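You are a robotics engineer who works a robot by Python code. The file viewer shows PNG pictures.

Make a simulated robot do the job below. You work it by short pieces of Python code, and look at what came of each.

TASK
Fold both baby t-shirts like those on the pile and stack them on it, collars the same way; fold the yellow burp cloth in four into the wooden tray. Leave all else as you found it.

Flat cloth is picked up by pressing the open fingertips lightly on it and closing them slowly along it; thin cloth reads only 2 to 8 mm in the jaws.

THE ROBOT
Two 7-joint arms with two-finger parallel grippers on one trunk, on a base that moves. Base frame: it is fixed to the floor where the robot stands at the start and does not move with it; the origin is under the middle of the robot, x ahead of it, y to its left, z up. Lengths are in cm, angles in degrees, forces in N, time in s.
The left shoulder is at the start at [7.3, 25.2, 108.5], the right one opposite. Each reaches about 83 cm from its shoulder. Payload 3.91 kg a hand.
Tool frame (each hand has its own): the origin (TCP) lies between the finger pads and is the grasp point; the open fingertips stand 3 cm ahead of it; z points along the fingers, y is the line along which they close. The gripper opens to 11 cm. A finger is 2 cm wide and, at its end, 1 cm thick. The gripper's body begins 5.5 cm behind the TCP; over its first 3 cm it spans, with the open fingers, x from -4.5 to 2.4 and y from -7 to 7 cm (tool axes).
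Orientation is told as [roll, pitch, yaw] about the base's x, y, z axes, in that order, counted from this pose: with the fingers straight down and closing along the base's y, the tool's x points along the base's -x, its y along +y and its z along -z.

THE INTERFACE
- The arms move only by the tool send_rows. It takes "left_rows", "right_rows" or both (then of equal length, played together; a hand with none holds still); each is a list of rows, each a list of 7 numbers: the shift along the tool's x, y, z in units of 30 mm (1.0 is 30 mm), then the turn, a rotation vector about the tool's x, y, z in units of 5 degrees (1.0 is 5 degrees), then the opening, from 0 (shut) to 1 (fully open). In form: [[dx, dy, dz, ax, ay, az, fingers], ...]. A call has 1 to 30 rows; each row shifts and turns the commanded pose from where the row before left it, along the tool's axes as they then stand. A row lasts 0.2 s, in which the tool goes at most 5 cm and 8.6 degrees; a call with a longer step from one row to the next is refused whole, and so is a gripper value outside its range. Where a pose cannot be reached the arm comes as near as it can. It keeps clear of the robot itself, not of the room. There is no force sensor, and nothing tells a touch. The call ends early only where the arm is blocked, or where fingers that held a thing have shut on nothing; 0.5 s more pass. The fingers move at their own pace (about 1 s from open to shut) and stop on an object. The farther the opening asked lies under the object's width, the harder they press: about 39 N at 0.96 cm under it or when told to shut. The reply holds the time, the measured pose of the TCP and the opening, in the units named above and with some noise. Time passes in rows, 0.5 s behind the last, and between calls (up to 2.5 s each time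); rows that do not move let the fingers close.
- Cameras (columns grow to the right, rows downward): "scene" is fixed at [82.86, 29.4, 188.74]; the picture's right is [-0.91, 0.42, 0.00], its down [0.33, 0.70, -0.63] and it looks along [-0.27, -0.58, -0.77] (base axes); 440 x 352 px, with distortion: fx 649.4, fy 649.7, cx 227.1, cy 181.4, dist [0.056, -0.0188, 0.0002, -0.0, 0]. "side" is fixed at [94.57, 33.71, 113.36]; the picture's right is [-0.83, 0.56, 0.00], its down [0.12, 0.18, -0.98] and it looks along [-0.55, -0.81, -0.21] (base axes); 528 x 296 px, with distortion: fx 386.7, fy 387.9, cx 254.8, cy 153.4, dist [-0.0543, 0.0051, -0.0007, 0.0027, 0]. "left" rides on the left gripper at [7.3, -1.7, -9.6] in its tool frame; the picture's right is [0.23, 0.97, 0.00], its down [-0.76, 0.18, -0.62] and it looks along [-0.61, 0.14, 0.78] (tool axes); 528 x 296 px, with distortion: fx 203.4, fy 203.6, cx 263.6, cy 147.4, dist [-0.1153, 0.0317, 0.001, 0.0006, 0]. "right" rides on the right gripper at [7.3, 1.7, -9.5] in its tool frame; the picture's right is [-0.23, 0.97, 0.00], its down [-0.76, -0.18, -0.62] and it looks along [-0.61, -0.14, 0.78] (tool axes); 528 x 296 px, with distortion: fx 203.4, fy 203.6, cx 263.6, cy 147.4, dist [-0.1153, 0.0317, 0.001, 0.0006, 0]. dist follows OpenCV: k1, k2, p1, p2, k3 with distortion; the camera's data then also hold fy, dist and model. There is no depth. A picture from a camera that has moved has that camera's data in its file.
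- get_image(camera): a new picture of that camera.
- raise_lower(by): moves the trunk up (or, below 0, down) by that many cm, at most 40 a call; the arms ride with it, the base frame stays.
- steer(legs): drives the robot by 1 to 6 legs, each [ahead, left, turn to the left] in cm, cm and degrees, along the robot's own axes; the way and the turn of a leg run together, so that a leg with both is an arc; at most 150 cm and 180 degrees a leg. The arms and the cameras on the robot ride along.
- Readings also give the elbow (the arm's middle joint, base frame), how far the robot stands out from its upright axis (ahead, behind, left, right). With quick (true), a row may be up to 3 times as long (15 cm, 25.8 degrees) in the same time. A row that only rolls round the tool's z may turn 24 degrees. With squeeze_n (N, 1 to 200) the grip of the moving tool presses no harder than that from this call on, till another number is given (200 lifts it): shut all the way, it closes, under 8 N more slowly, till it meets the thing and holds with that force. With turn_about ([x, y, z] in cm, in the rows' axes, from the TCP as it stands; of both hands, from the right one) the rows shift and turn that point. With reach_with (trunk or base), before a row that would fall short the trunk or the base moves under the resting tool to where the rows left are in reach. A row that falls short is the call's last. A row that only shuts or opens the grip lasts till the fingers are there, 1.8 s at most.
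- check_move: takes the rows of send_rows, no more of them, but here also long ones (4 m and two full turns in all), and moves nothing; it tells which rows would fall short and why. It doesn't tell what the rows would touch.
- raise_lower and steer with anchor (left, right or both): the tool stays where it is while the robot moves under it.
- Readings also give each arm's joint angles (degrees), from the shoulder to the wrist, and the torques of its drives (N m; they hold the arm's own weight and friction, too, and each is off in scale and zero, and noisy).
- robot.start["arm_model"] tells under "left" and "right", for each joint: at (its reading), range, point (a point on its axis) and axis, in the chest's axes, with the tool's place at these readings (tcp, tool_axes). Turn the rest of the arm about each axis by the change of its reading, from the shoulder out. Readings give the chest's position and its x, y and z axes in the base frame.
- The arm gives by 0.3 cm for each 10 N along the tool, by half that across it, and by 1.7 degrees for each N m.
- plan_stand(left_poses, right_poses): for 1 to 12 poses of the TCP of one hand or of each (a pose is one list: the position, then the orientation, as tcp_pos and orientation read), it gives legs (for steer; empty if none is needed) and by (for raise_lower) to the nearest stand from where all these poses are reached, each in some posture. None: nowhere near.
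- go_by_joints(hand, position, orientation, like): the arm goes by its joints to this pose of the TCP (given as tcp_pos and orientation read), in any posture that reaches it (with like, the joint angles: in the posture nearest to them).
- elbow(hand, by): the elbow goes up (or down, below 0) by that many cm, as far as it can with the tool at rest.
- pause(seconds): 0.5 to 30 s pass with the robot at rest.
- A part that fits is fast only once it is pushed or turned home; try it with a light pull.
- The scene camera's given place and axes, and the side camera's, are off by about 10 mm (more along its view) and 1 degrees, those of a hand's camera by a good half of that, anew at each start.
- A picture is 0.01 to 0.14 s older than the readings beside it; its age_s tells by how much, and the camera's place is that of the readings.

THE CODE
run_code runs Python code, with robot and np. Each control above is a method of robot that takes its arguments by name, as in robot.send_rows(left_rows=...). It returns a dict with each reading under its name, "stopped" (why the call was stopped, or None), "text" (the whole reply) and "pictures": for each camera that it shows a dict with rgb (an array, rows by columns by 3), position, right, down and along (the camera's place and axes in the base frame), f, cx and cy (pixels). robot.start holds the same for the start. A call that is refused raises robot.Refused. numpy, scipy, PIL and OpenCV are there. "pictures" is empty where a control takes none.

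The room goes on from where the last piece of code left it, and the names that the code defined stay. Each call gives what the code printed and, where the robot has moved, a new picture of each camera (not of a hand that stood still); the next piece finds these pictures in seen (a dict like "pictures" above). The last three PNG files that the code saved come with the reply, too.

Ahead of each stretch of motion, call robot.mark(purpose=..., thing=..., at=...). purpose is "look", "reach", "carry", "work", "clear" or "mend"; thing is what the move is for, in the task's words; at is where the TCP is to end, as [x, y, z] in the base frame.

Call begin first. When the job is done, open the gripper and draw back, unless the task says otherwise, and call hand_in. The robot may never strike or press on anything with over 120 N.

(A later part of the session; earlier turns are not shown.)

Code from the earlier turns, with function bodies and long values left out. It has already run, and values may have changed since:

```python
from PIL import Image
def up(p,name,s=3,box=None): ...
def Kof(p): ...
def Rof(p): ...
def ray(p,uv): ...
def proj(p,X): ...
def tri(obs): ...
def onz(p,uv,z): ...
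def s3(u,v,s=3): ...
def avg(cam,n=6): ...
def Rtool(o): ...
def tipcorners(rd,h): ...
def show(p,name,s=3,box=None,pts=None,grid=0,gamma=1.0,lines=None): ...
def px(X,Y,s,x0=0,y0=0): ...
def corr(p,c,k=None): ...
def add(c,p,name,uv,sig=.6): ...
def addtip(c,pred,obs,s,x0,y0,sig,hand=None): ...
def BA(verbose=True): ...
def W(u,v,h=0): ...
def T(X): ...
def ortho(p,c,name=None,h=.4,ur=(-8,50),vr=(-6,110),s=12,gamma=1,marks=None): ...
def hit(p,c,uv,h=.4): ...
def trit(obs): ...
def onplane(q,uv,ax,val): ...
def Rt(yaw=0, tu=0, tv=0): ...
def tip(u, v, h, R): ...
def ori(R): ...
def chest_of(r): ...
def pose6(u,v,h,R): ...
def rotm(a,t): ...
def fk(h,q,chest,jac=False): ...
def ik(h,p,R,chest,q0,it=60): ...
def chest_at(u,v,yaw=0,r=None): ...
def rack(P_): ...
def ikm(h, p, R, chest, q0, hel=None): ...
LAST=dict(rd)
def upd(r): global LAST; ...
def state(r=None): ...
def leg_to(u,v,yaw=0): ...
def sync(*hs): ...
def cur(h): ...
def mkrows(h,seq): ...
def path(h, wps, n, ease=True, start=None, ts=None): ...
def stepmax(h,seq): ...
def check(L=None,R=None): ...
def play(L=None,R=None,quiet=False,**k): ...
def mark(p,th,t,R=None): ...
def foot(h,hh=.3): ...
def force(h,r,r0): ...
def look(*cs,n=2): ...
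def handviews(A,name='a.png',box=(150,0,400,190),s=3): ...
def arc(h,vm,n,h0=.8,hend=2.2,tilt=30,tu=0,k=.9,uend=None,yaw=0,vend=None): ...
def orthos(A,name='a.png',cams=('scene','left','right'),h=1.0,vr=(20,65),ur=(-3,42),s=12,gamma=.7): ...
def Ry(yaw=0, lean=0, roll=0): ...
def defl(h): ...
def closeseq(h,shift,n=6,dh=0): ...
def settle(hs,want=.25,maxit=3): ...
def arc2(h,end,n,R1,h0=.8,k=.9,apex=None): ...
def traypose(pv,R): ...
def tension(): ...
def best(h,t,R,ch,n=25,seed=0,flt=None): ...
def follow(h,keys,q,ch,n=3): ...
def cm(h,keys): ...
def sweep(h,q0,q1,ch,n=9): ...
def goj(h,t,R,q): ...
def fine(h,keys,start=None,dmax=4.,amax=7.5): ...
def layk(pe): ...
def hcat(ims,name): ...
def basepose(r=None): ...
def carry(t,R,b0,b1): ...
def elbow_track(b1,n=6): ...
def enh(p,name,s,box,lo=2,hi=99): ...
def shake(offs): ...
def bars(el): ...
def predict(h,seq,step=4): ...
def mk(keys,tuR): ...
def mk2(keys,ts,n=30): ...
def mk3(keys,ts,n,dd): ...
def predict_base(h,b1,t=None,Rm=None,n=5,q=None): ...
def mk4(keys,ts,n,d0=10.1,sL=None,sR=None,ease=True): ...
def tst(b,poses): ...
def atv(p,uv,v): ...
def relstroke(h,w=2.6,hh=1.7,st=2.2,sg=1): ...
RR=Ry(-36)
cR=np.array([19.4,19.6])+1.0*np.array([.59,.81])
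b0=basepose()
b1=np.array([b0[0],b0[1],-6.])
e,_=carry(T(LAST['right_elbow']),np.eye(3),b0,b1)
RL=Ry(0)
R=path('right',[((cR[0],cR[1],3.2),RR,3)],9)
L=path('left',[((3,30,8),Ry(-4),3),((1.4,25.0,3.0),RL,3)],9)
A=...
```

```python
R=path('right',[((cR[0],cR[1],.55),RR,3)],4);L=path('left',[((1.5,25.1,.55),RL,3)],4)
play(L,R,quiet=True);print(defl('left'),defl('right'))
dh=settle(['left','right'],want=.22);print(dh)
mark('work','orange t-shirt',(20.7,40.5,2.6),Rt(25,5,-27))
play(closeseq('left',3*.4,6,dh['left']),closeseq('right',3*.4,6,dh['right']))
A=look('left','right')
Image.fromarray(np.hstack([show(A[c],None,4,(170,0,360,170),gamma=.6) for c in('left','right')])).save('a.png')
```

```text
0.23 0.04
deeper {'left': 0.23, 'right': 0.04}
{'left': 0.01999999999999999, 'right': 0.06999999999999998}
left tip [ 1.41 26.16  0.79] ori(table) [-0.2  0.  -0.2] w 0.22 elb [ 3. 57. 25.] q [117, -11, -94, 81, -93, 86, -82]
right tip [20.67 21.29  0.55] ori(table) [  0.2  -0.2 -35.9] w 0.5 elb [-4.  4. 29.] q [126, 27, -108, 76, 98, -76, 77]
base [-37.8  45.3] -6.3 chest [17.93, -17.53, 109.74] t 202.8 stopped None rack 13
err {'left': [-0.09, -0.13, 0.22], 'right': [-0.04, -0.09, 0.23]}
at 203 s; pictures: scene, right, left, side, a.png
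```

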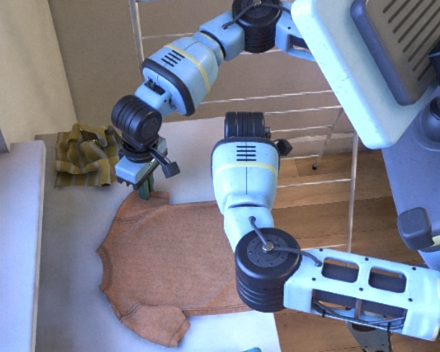

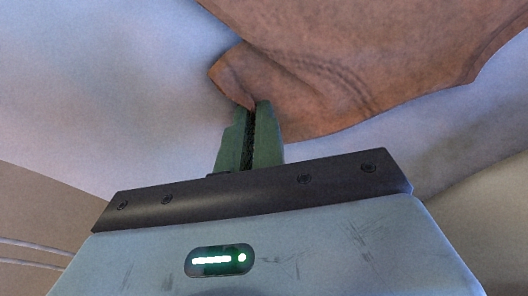

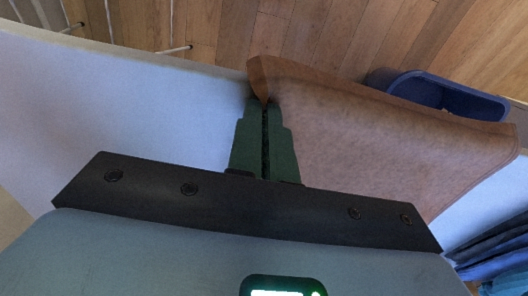

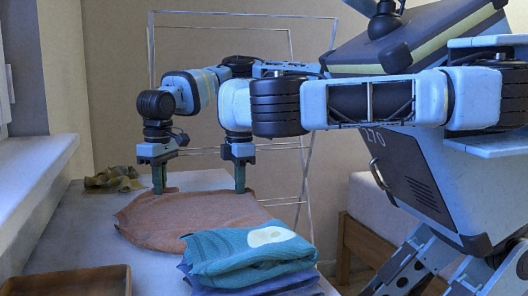

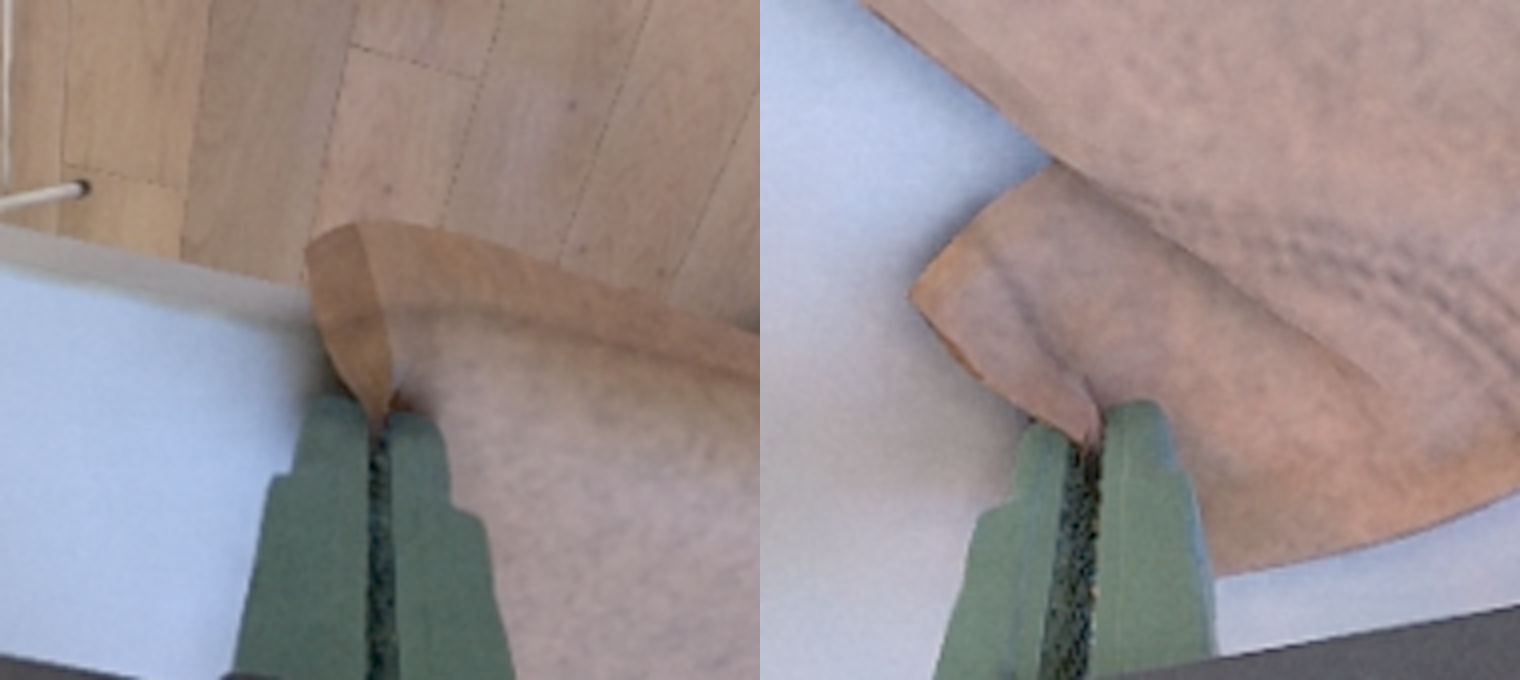

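```python
R=arc2('right',(21.2,40.0,2.7),16,Rt(25,5,-27));L=arc2('left',(1.5,33.9,2.3),16,Rt(0,0,-27))
if check(L,R):
    play(L,R)
    A=look('left','right','side','scene')
    orthos(A,'a.png',cams=('scene','left','right'),h=1.2,vr=(20,60),ur=(-6,36),s=12)
    show(A['side'],'c.png',5,box=(70,150,320,280),gamma=.7)
    Image.fromarray(np.hstack([show(A[c],None,3,(130,0,400,190),gamma=.6) for c in('left','right')])).save('b.png')
```

```text
left 16 step (np.float64(1.0), np.float64(2.0))
right 16 step (np.float64(2.3), np.float64(5.0))
check: every row is in reach
left tip [ 1.45 33.83  2.33] ori(table) [-27.    0.2  -0. ] w 0.22 elb [ 5. 75. 22.] q [110, 20, -89, 115, -106, 65, -78]
right tip [21.2  40.01  2.75] ori(table) [-26.8   6.5  23.4] w 0.28 elb [-1. 27. 28.] q [123, -15, -107, 47, 83, -98, 30]
base [-37.8  45.3] -6.3 chest [18.02, -17.54, 109.63] t 206.9 stopped None rack 35
err {'left': [-0.04, -0.07, 0.03], 'right': [-0.01, 0.02, 0.05]}
at 207 s; pictures: scene, right, left, side, a.png, c.png, b.png
```

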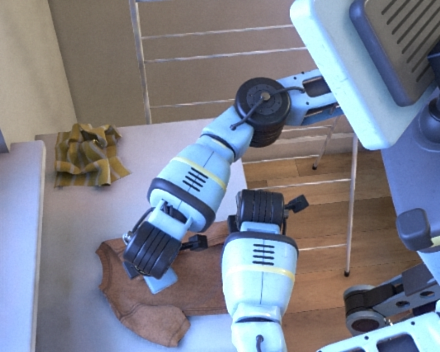

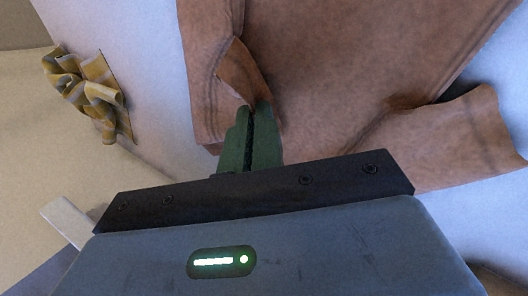

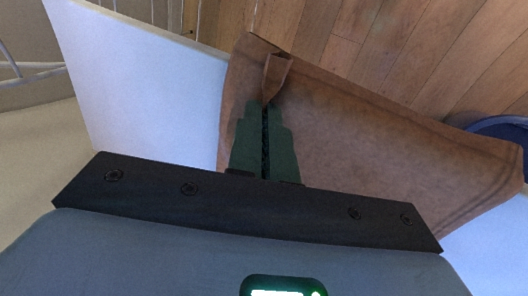

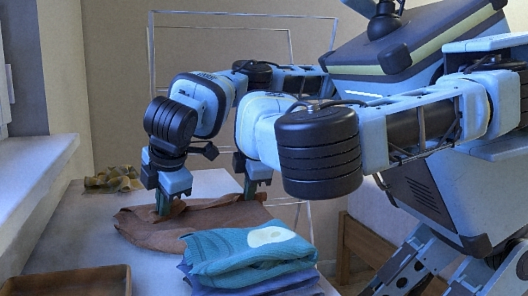

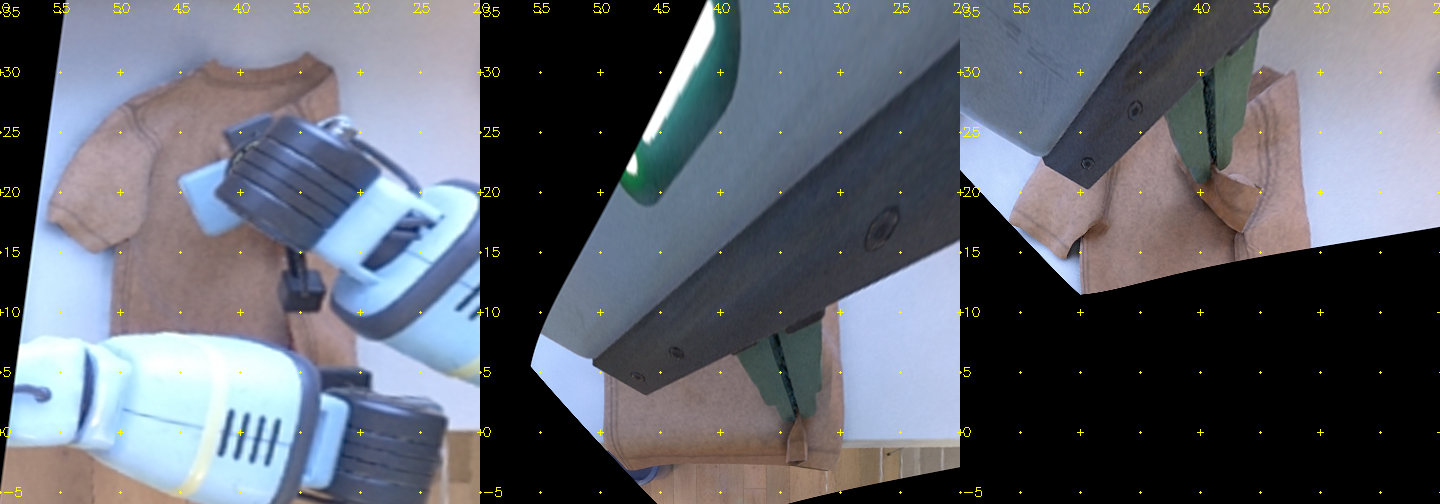

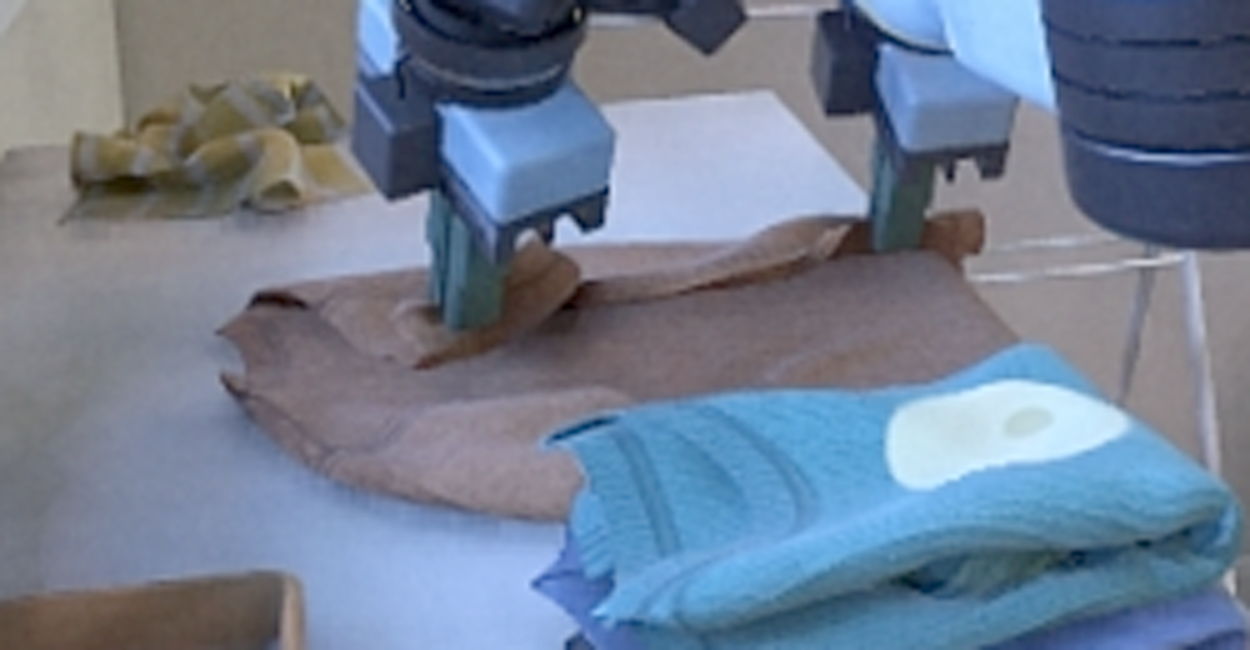

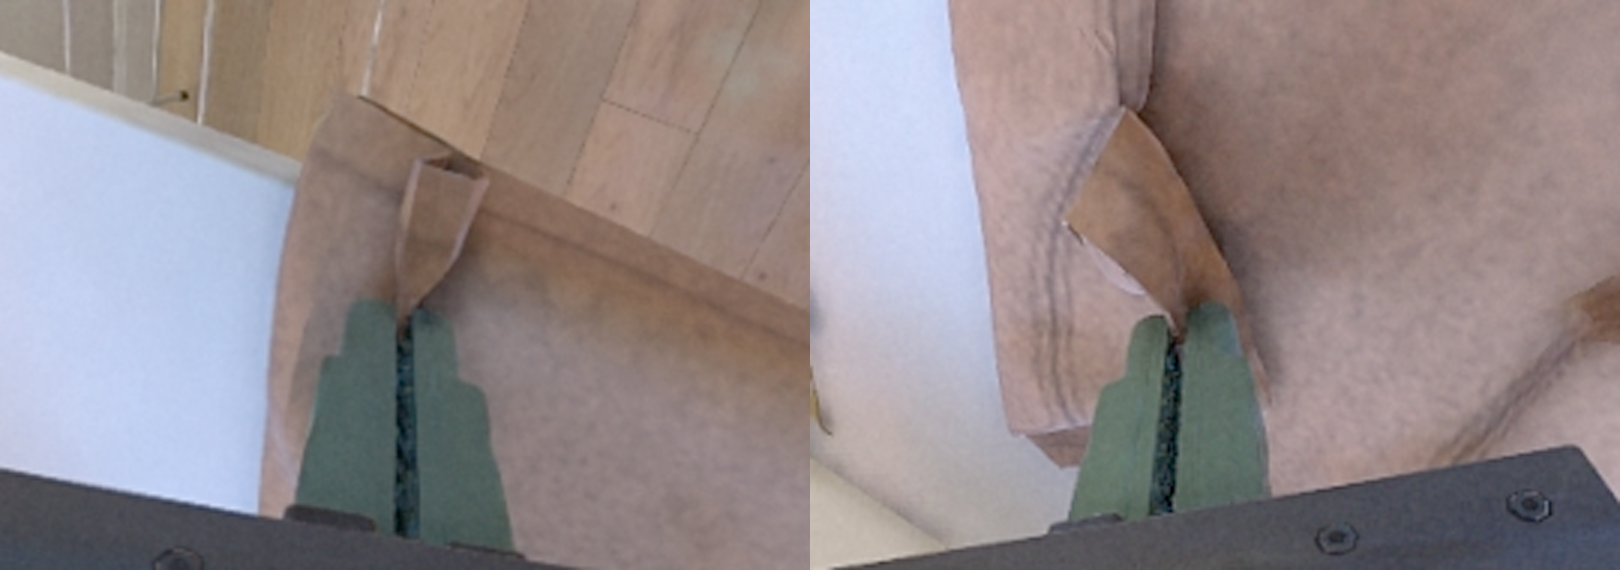

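```python
def relfold(h,yaw,tu,sg,hh,w=2.6,st=3.):
    t,Rm,_=cur(h);y=sg*np.array([-np.sin(np.radians(yaw)),np.cos(np.radians(yaw)),0]);t0=np.array([t[0],t[1],hh])
    o=[(t+(t0-t)*.35+y*w*.15,Rt(yaw,tu,-sg*21),w*.33),(t+(t0-t)*.7+y*w*.33,Rt(yaw,tu,-sg*15),w*.67),(t0+y*w*.5,Rt(yaw,tu,-sg*9),w)]
    return o+[(t0+y*(w*.5+st*.5),Rt(yaw,tu,-sg*7),w),(t0+y*(w*.5+st)+[0,0,.15],Rt(yaw,tu,-sg*5),w)]
R=relfold('right',25,5,1,1.95);L=relfold('left',0,0,1,1.8)
RR=Ry(50,14);RL=Ry(0)
R+=path('right',[(R[-1][0]+[-.5,2,4],Ry(32,8),3),((16.8,53,5),RR,3)],8,start=R[-1])
L+=path('left',[(L[-1][0]+[0,2.5,3.5],Ry(0),3),((1.5,49.3,3.2),RL,3)],8,start=L[-1])
if check(L,R):
    mark('reach','orange t-shirt',(17.3,53,.8),RR);play(L,R)
    A=look('left','right','side','scene')
    orthos(A,'a.png',cams=('scene','left','right'),h=1.0,vr=(24,62),ur=(-6,36),s=13)
    show(A['side'],'c.png',5,box=(70,150,320,280),gamma=.7)
    Image.fromarray(np.hstack([show(A[c],None,3,(130,0,400,190),gamma=.6) for c in('left','right')])).save('b.png')
```

```text
left 13 step (np.float64(2.0), np.float64(6.0))
right 13 step (np.float64(1.7), np.float64(6.0))
check: every row is in reach
left tip [ 1.41 49.26  3.16] ori(table) [-0.1  0.1 -0. ] w 2.93 elb [ 4. 80. 27.] q [120, 30, -94, 123, -92, 87, -80]
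right tip [16.8  52.94  5.07] ori(table) [  0.2 -14.   49.9] w 2.88 elb [ 0. 21. 27.] q [120, -4, -91, 72, 85, -76, 21]
base [-37.8  45.3] -6.3 chest [18.02, -17.52, 109.7] t 210.0 stopped None rack 30
err {'left': [-0.08, -0.04, -0.04], 'right': [0.01, -0.07, 0.07]}
at 210 s; pictures: scene, right, left, side, a.png, c.png, b.png
```

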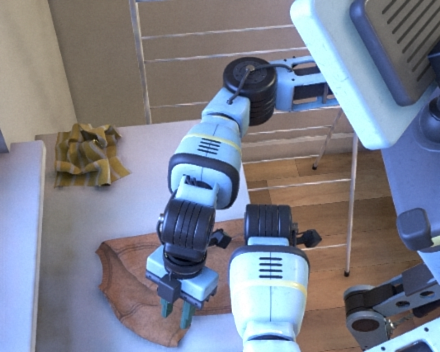

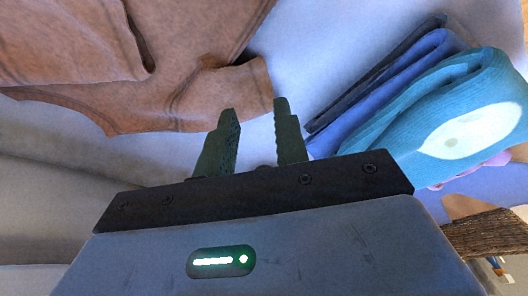

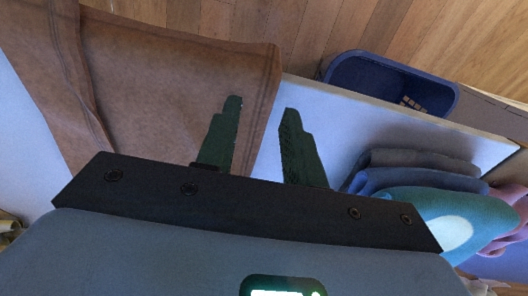

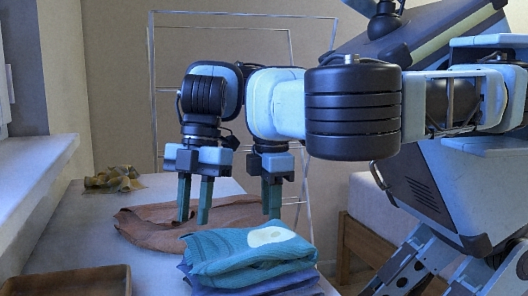

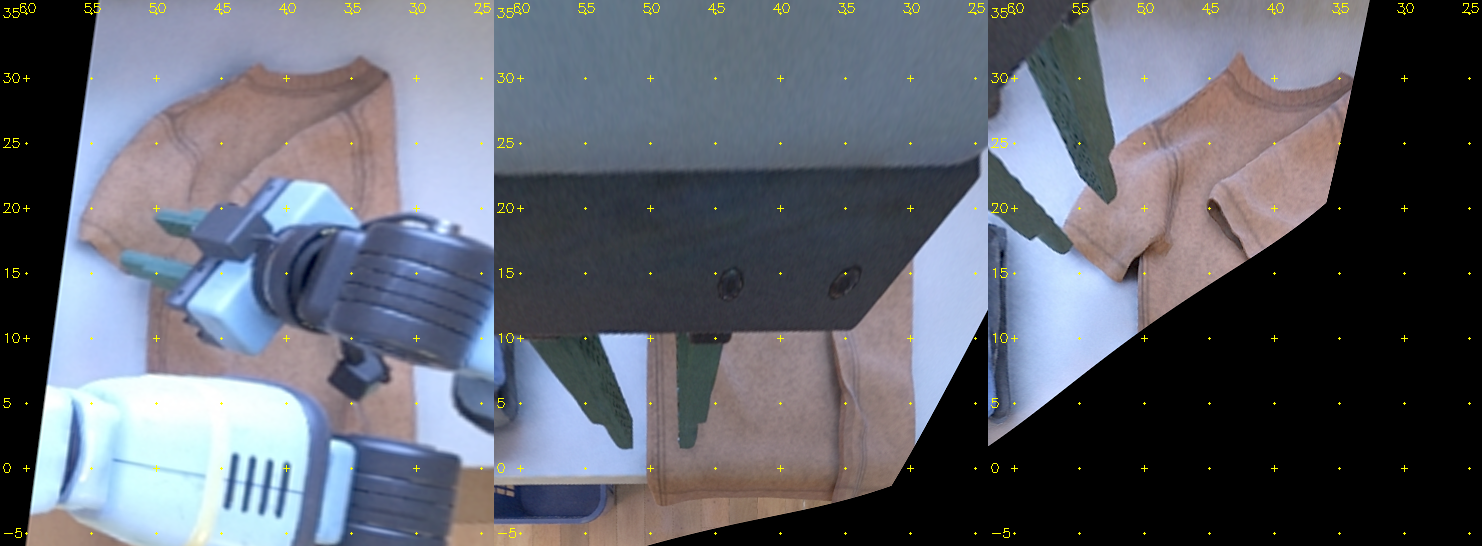

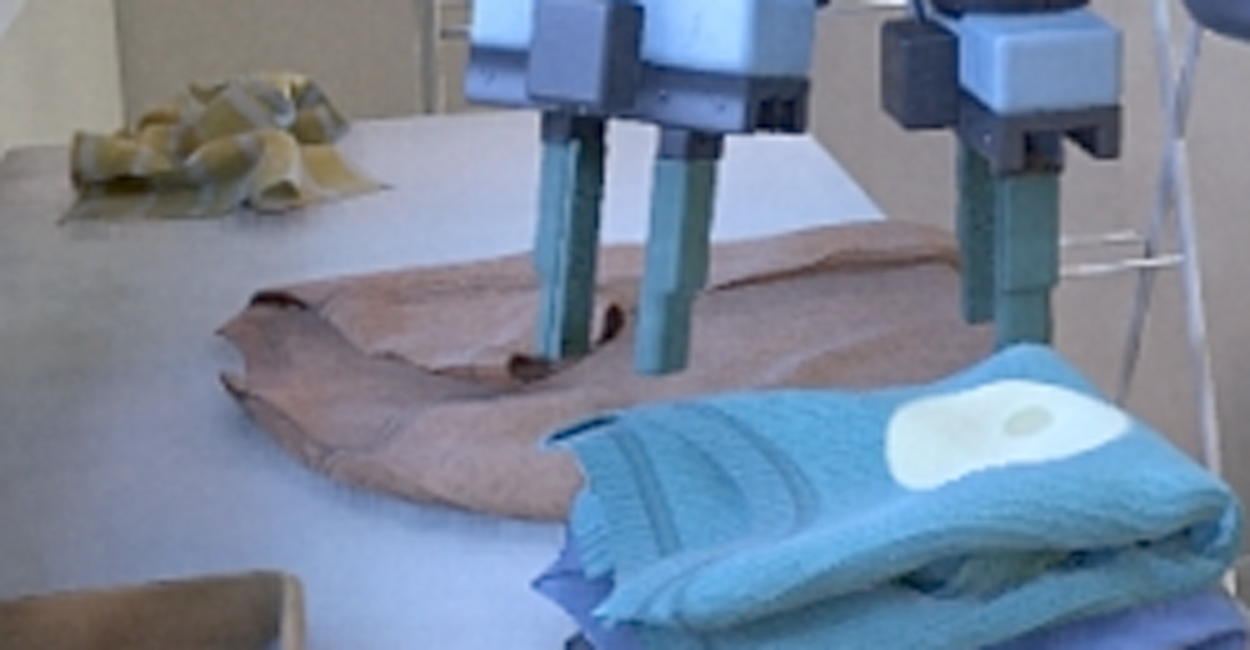

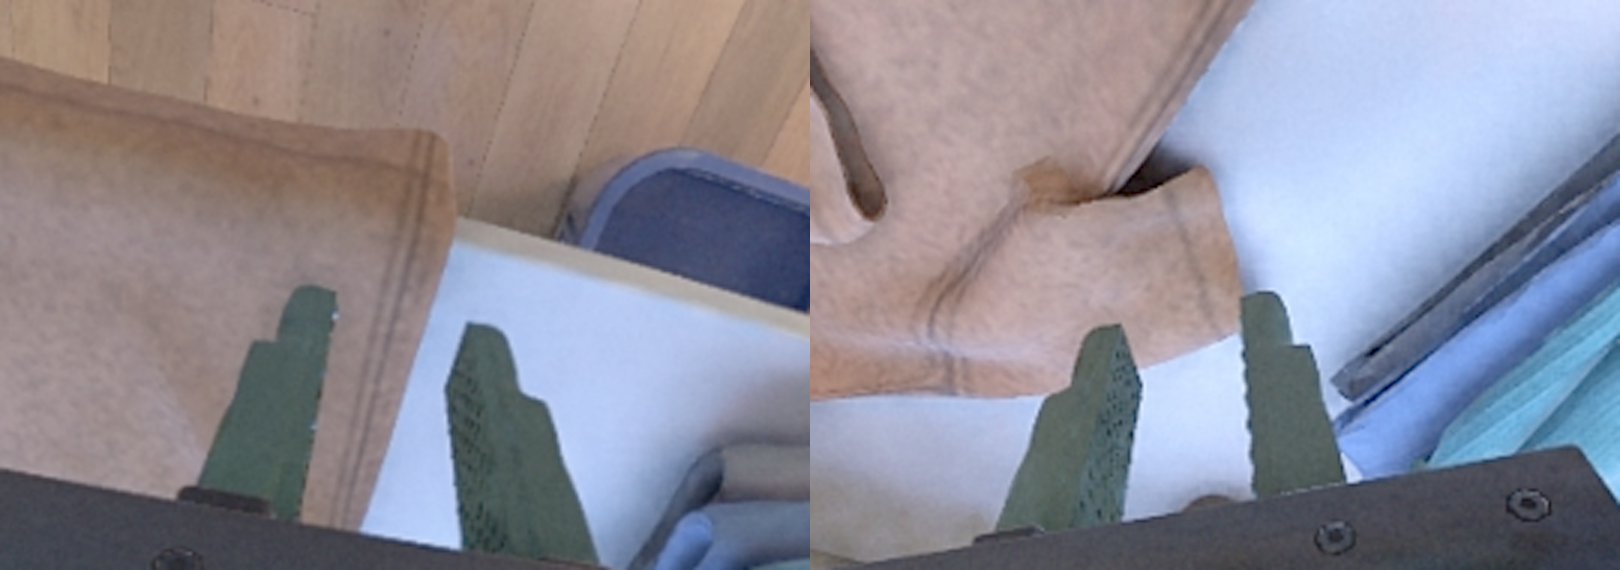

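```python
R=path('right',[((17.3,53.9,2.6),RR,3),((17.55,54.15,.55),RR,3)],5);L=path('left',[((1.5,49.3,.55),RL,3)],5)
if check(L,R):
    play(L,R,quiet=True);print(defl('left'),defl('right'))
    dh=settle(['left','right'],want=.22);print(dh)
    mark('work','orange t-shirt',(21.5,36,3.2),Rt(-20,5,27))
    play(closeseq('left',-3*.4,6,dh['left']),closeseq('right',-3*.4,6,dh['right']))
    A=look('left','right')
    Image.fromarray(np.hstack([show(A[c],None,4,(170,0,360,170),gamma=.6) for c in('left','right')])).save('a.png')
```

```text
left 5 step (np.float64(0.7), np.float64(0.0))
right 5 step (np.float64(1.1), np.float64(0.0))
check: every row is in reach
0.25 0.33
{'left': 0.03, 'right': 0.11000000000000001}
left tip [ 1.46 48.05  0.8 ] ori(table) [-0.2  0.1 -0. ] w 0.27 elb [ 4. 79. 25.] q [118, 27, -95, 121, -96, 86, -80]
right tip [18.39 53.45  0.88] ori(table) [  0.2 -14.4  50. ] w 0.55 elb [-0. 22. 25.] q [116, -6, -94, 66, 83, -72, 17]
base [-37.8  45.3] -6.3 chest [17.98, -17.52, 109.63] t 212.9 stopped None rack 32
err {'left': [-0.03, -0.04, 0.22], 'right': [-0.09, 0.05, 0.22]}
at 213 s; pictures: scene, right, left, side, a.png
```

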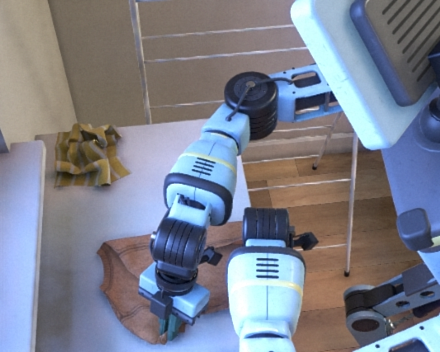

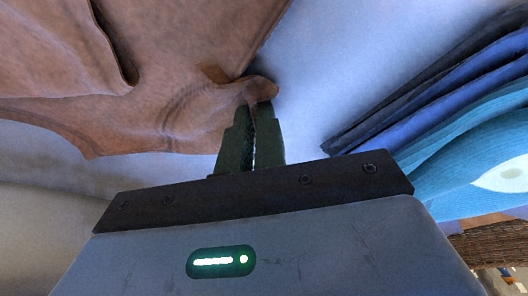

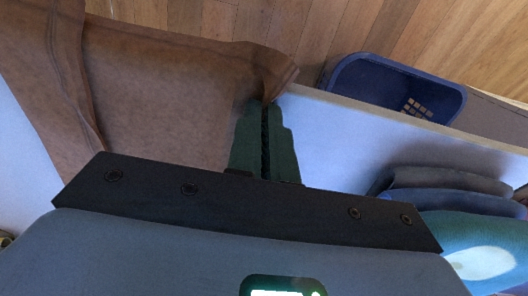

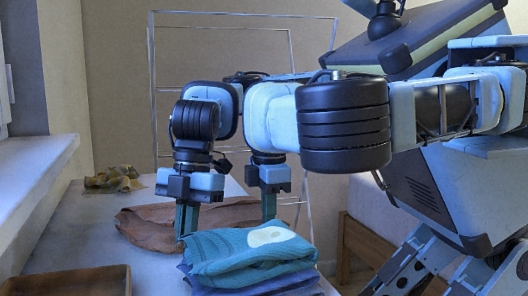

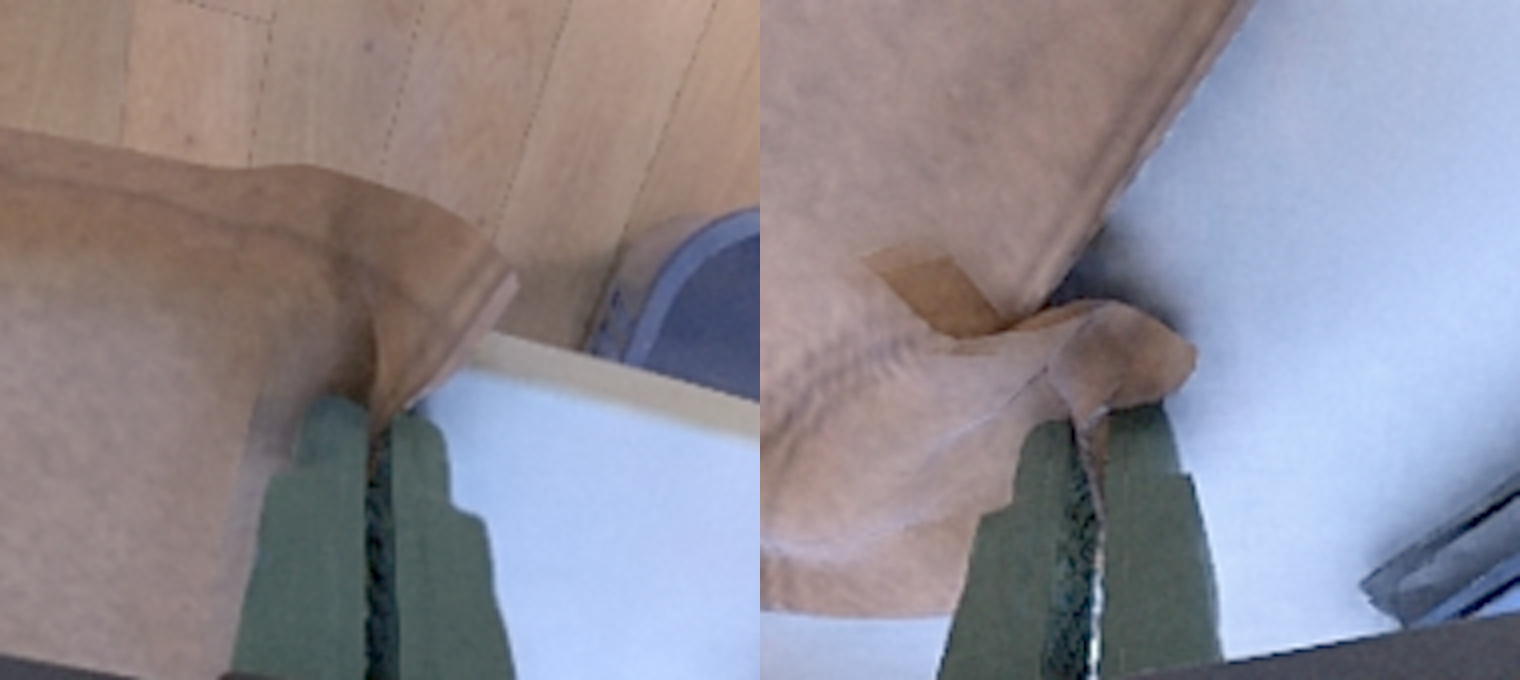

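```python
R=path('right',[((20.8,54.2,4.3),Rt(38,9,12),0),((21.7,50.4,8.5),Rt(22,8,14),0),((21.7,45.5,9.6),Rt(7,7,18),0),((21.6,39.5,7.6),Rt(-9,6,23),0),((21.5,36.8,4.7),Rt(-18,5,26),0),((21.5,36.1,3.1),Rt(-22,5,27),0)],17,ts=[0,30,60,90,130,160,180])
L=arc2('left',(1.5,38.4,2.3),17,Rt(0,0,27))
if check(L,R):
    play(L,R)
    A=look('left','right','side','scene')
    orthos(A,'a.png',cams=('scene','left','right'),h=1.2,vr=(20,60),ur=(-6,36),s=12)
    show(A['side'],'c.png',5,box=(70,150,320,280),gamma=.7)
    Image.fromarray(np.hstack([show(A[c],None,3,(130,0,400,190),gamma=.6) for c in('left','right')])).save('b.png')
```

```text
left 17 step (np.float64(1.2), np.float64(1.9))
right 17 step (np.float64(2.6), np.float64(7.0))
check: every row is in reach
left tip [ 1.44 38.4   2.3 ] ori(table) [27.  0. -0.] w 0.25 elb [ 3. 58. 30.] q [126, -9, -106, 86, -78, 100, -81]
right tip [21.44 36.04  3.11] ori(table) [ 27.2   5.3 -20.8] w 0.48 elb [-3.  5. 23.] q [110, 24, -82, 78, 96, -68, 66]
base [-37.8  45.3] -6.3 chest [17.91, -17.52, 110.16] t 216.9 stopped None rack 17
err {'left': [-0.06, 0.0, -0.0], 'right': [-0.07, -0.07, 0.01]}
at 217 s; pictures: scene, right, left, side, a.png, c.png, b.png
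```

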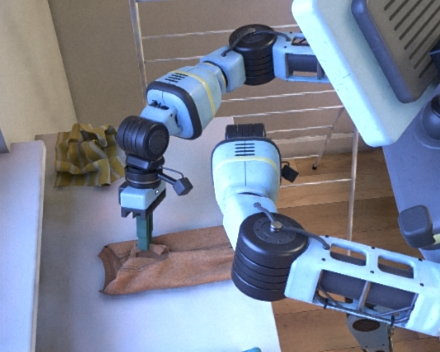

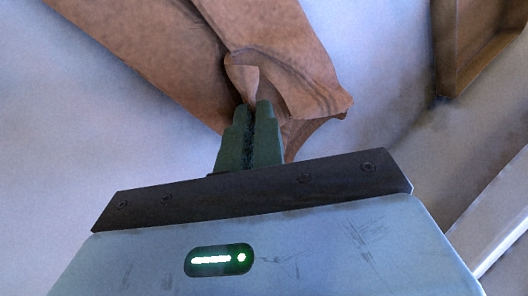

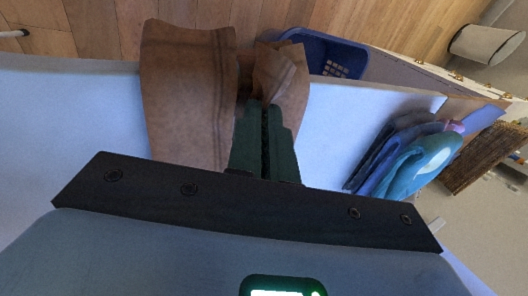

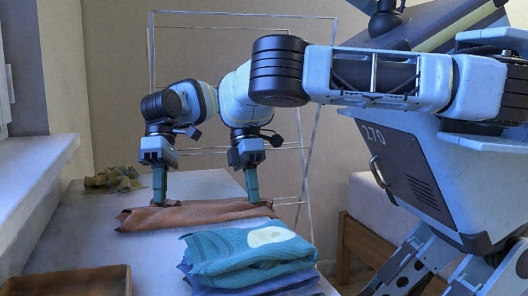

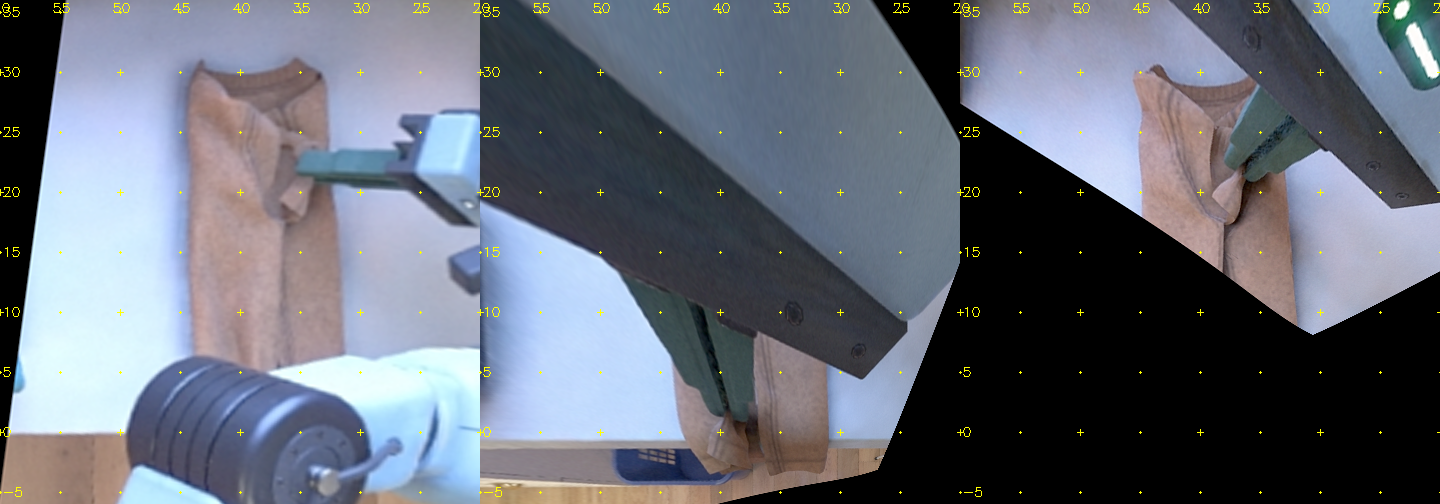

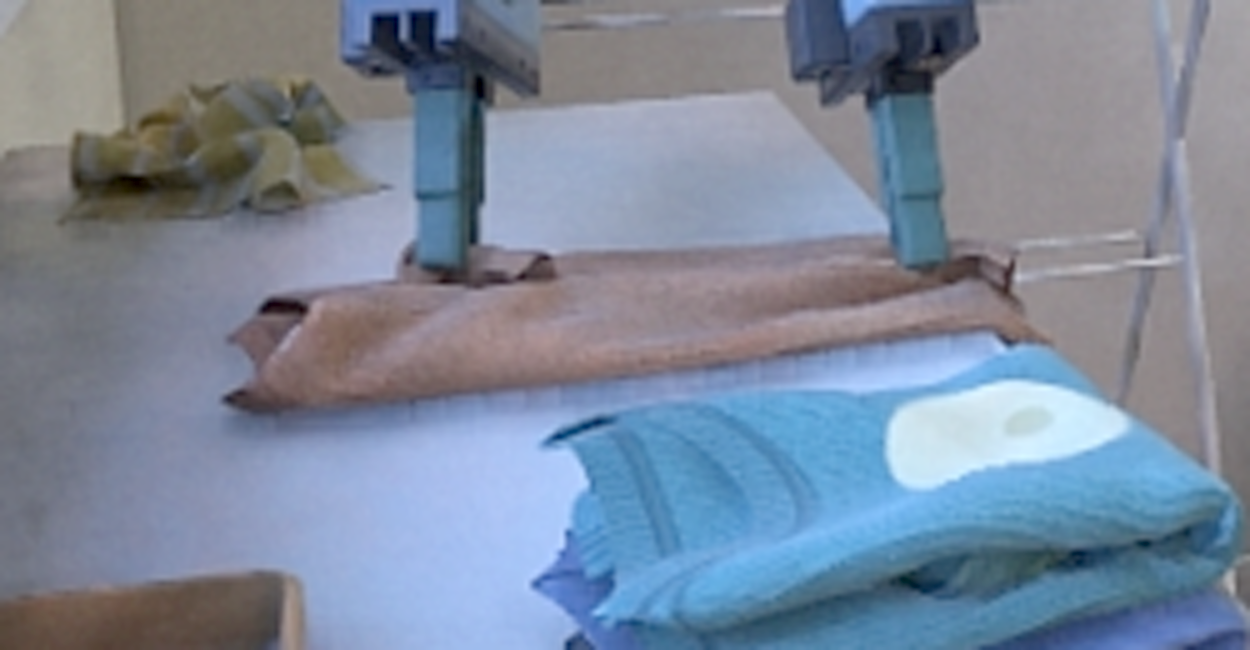

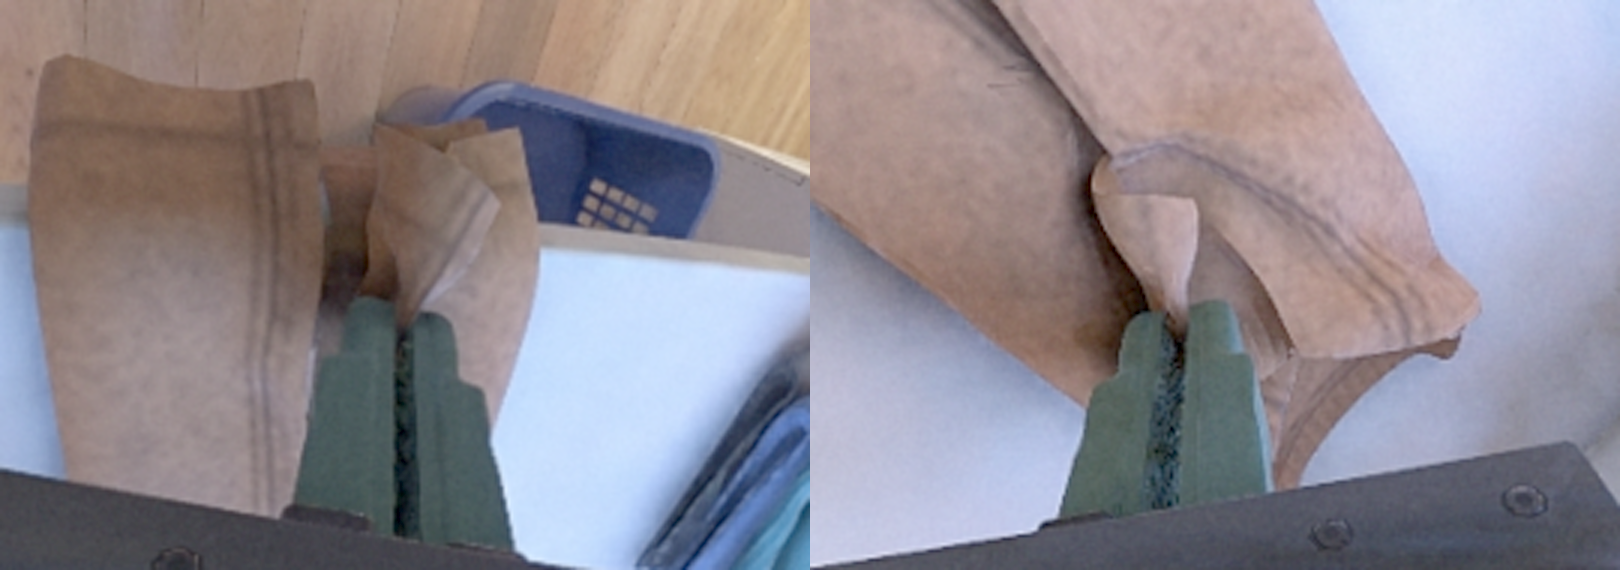

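```python
R=relfold('right',-22,5,-1,2.6,st=2.2);L=relfold('left',0,0,-1,1.85,st=2.6)
R+=path('right',[(R[-1][0]+[-1,-.8,4.5],Rt(-12,3,0),3),((13,27,11),Rt(5,0,0),4)],7,start=R[-1])
L+=path('left',[(L[-1][0]+[0,0,4.5],Ry(0),3),((0,48,13),Ry(10),4)],7,start=L[-1])
predict('right',R,3)
if check(L,R):
    mark('clear','orange t-shirt',R[-1][0],R[-1][1]);play(L,R)
    A=look('left','right','side','scene')
    orthos(A,'a.png',cams=('scene','left','right'),h=1.5,vr=(22,56),ur=(-6,36),s=14)
    show(A['side'],'c.png',5,box=(70,150,320,280),gamma=.7)
    Image.fromarray(np.hstack([show(A[c],None,3,b,gamma=.6) for c,b in(('left',(70,0,330,190)),('right',(230,0,490,190)))])).save('b.png')
```

```text
right [([-2, 9, 26], 22.2), ([-2, 8, 27], 21.8), ([-2, 7, 30], 19.4), ([-5, 2, 31], 16.2)]
left 12 step (np.float64(3.8), np.float64(6.0))
right 12 step (np.float64(2.5), np.float64(6.0))
check: every row is in reach
left tip [-0.05 47.93 13.  ] ori(table) [-0.2 -0.1 10. ] w 3.98 elb [ 3. 79. 35.] q [134, 27, -90, 123, -77, 88, -68]
right tip [12.95 26.88 11.07] ori(table) [-0.  -0.1  5. ] w 3.84 elb [-5.  2. 31.] q [126, 31, -89, 96, 95, -93, 55]
base [-37.8  45.3] -6.3 chest [17.91, -17.51, 110.33] t 220.1 stopped None rack 11
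err {'left': [-0.06, -0.06, 0.0], 'right': [-0.06, -0.12, 0.07]}
at 220 s; pictures: scene, right, left, side, a.png, c.png, b.png
```

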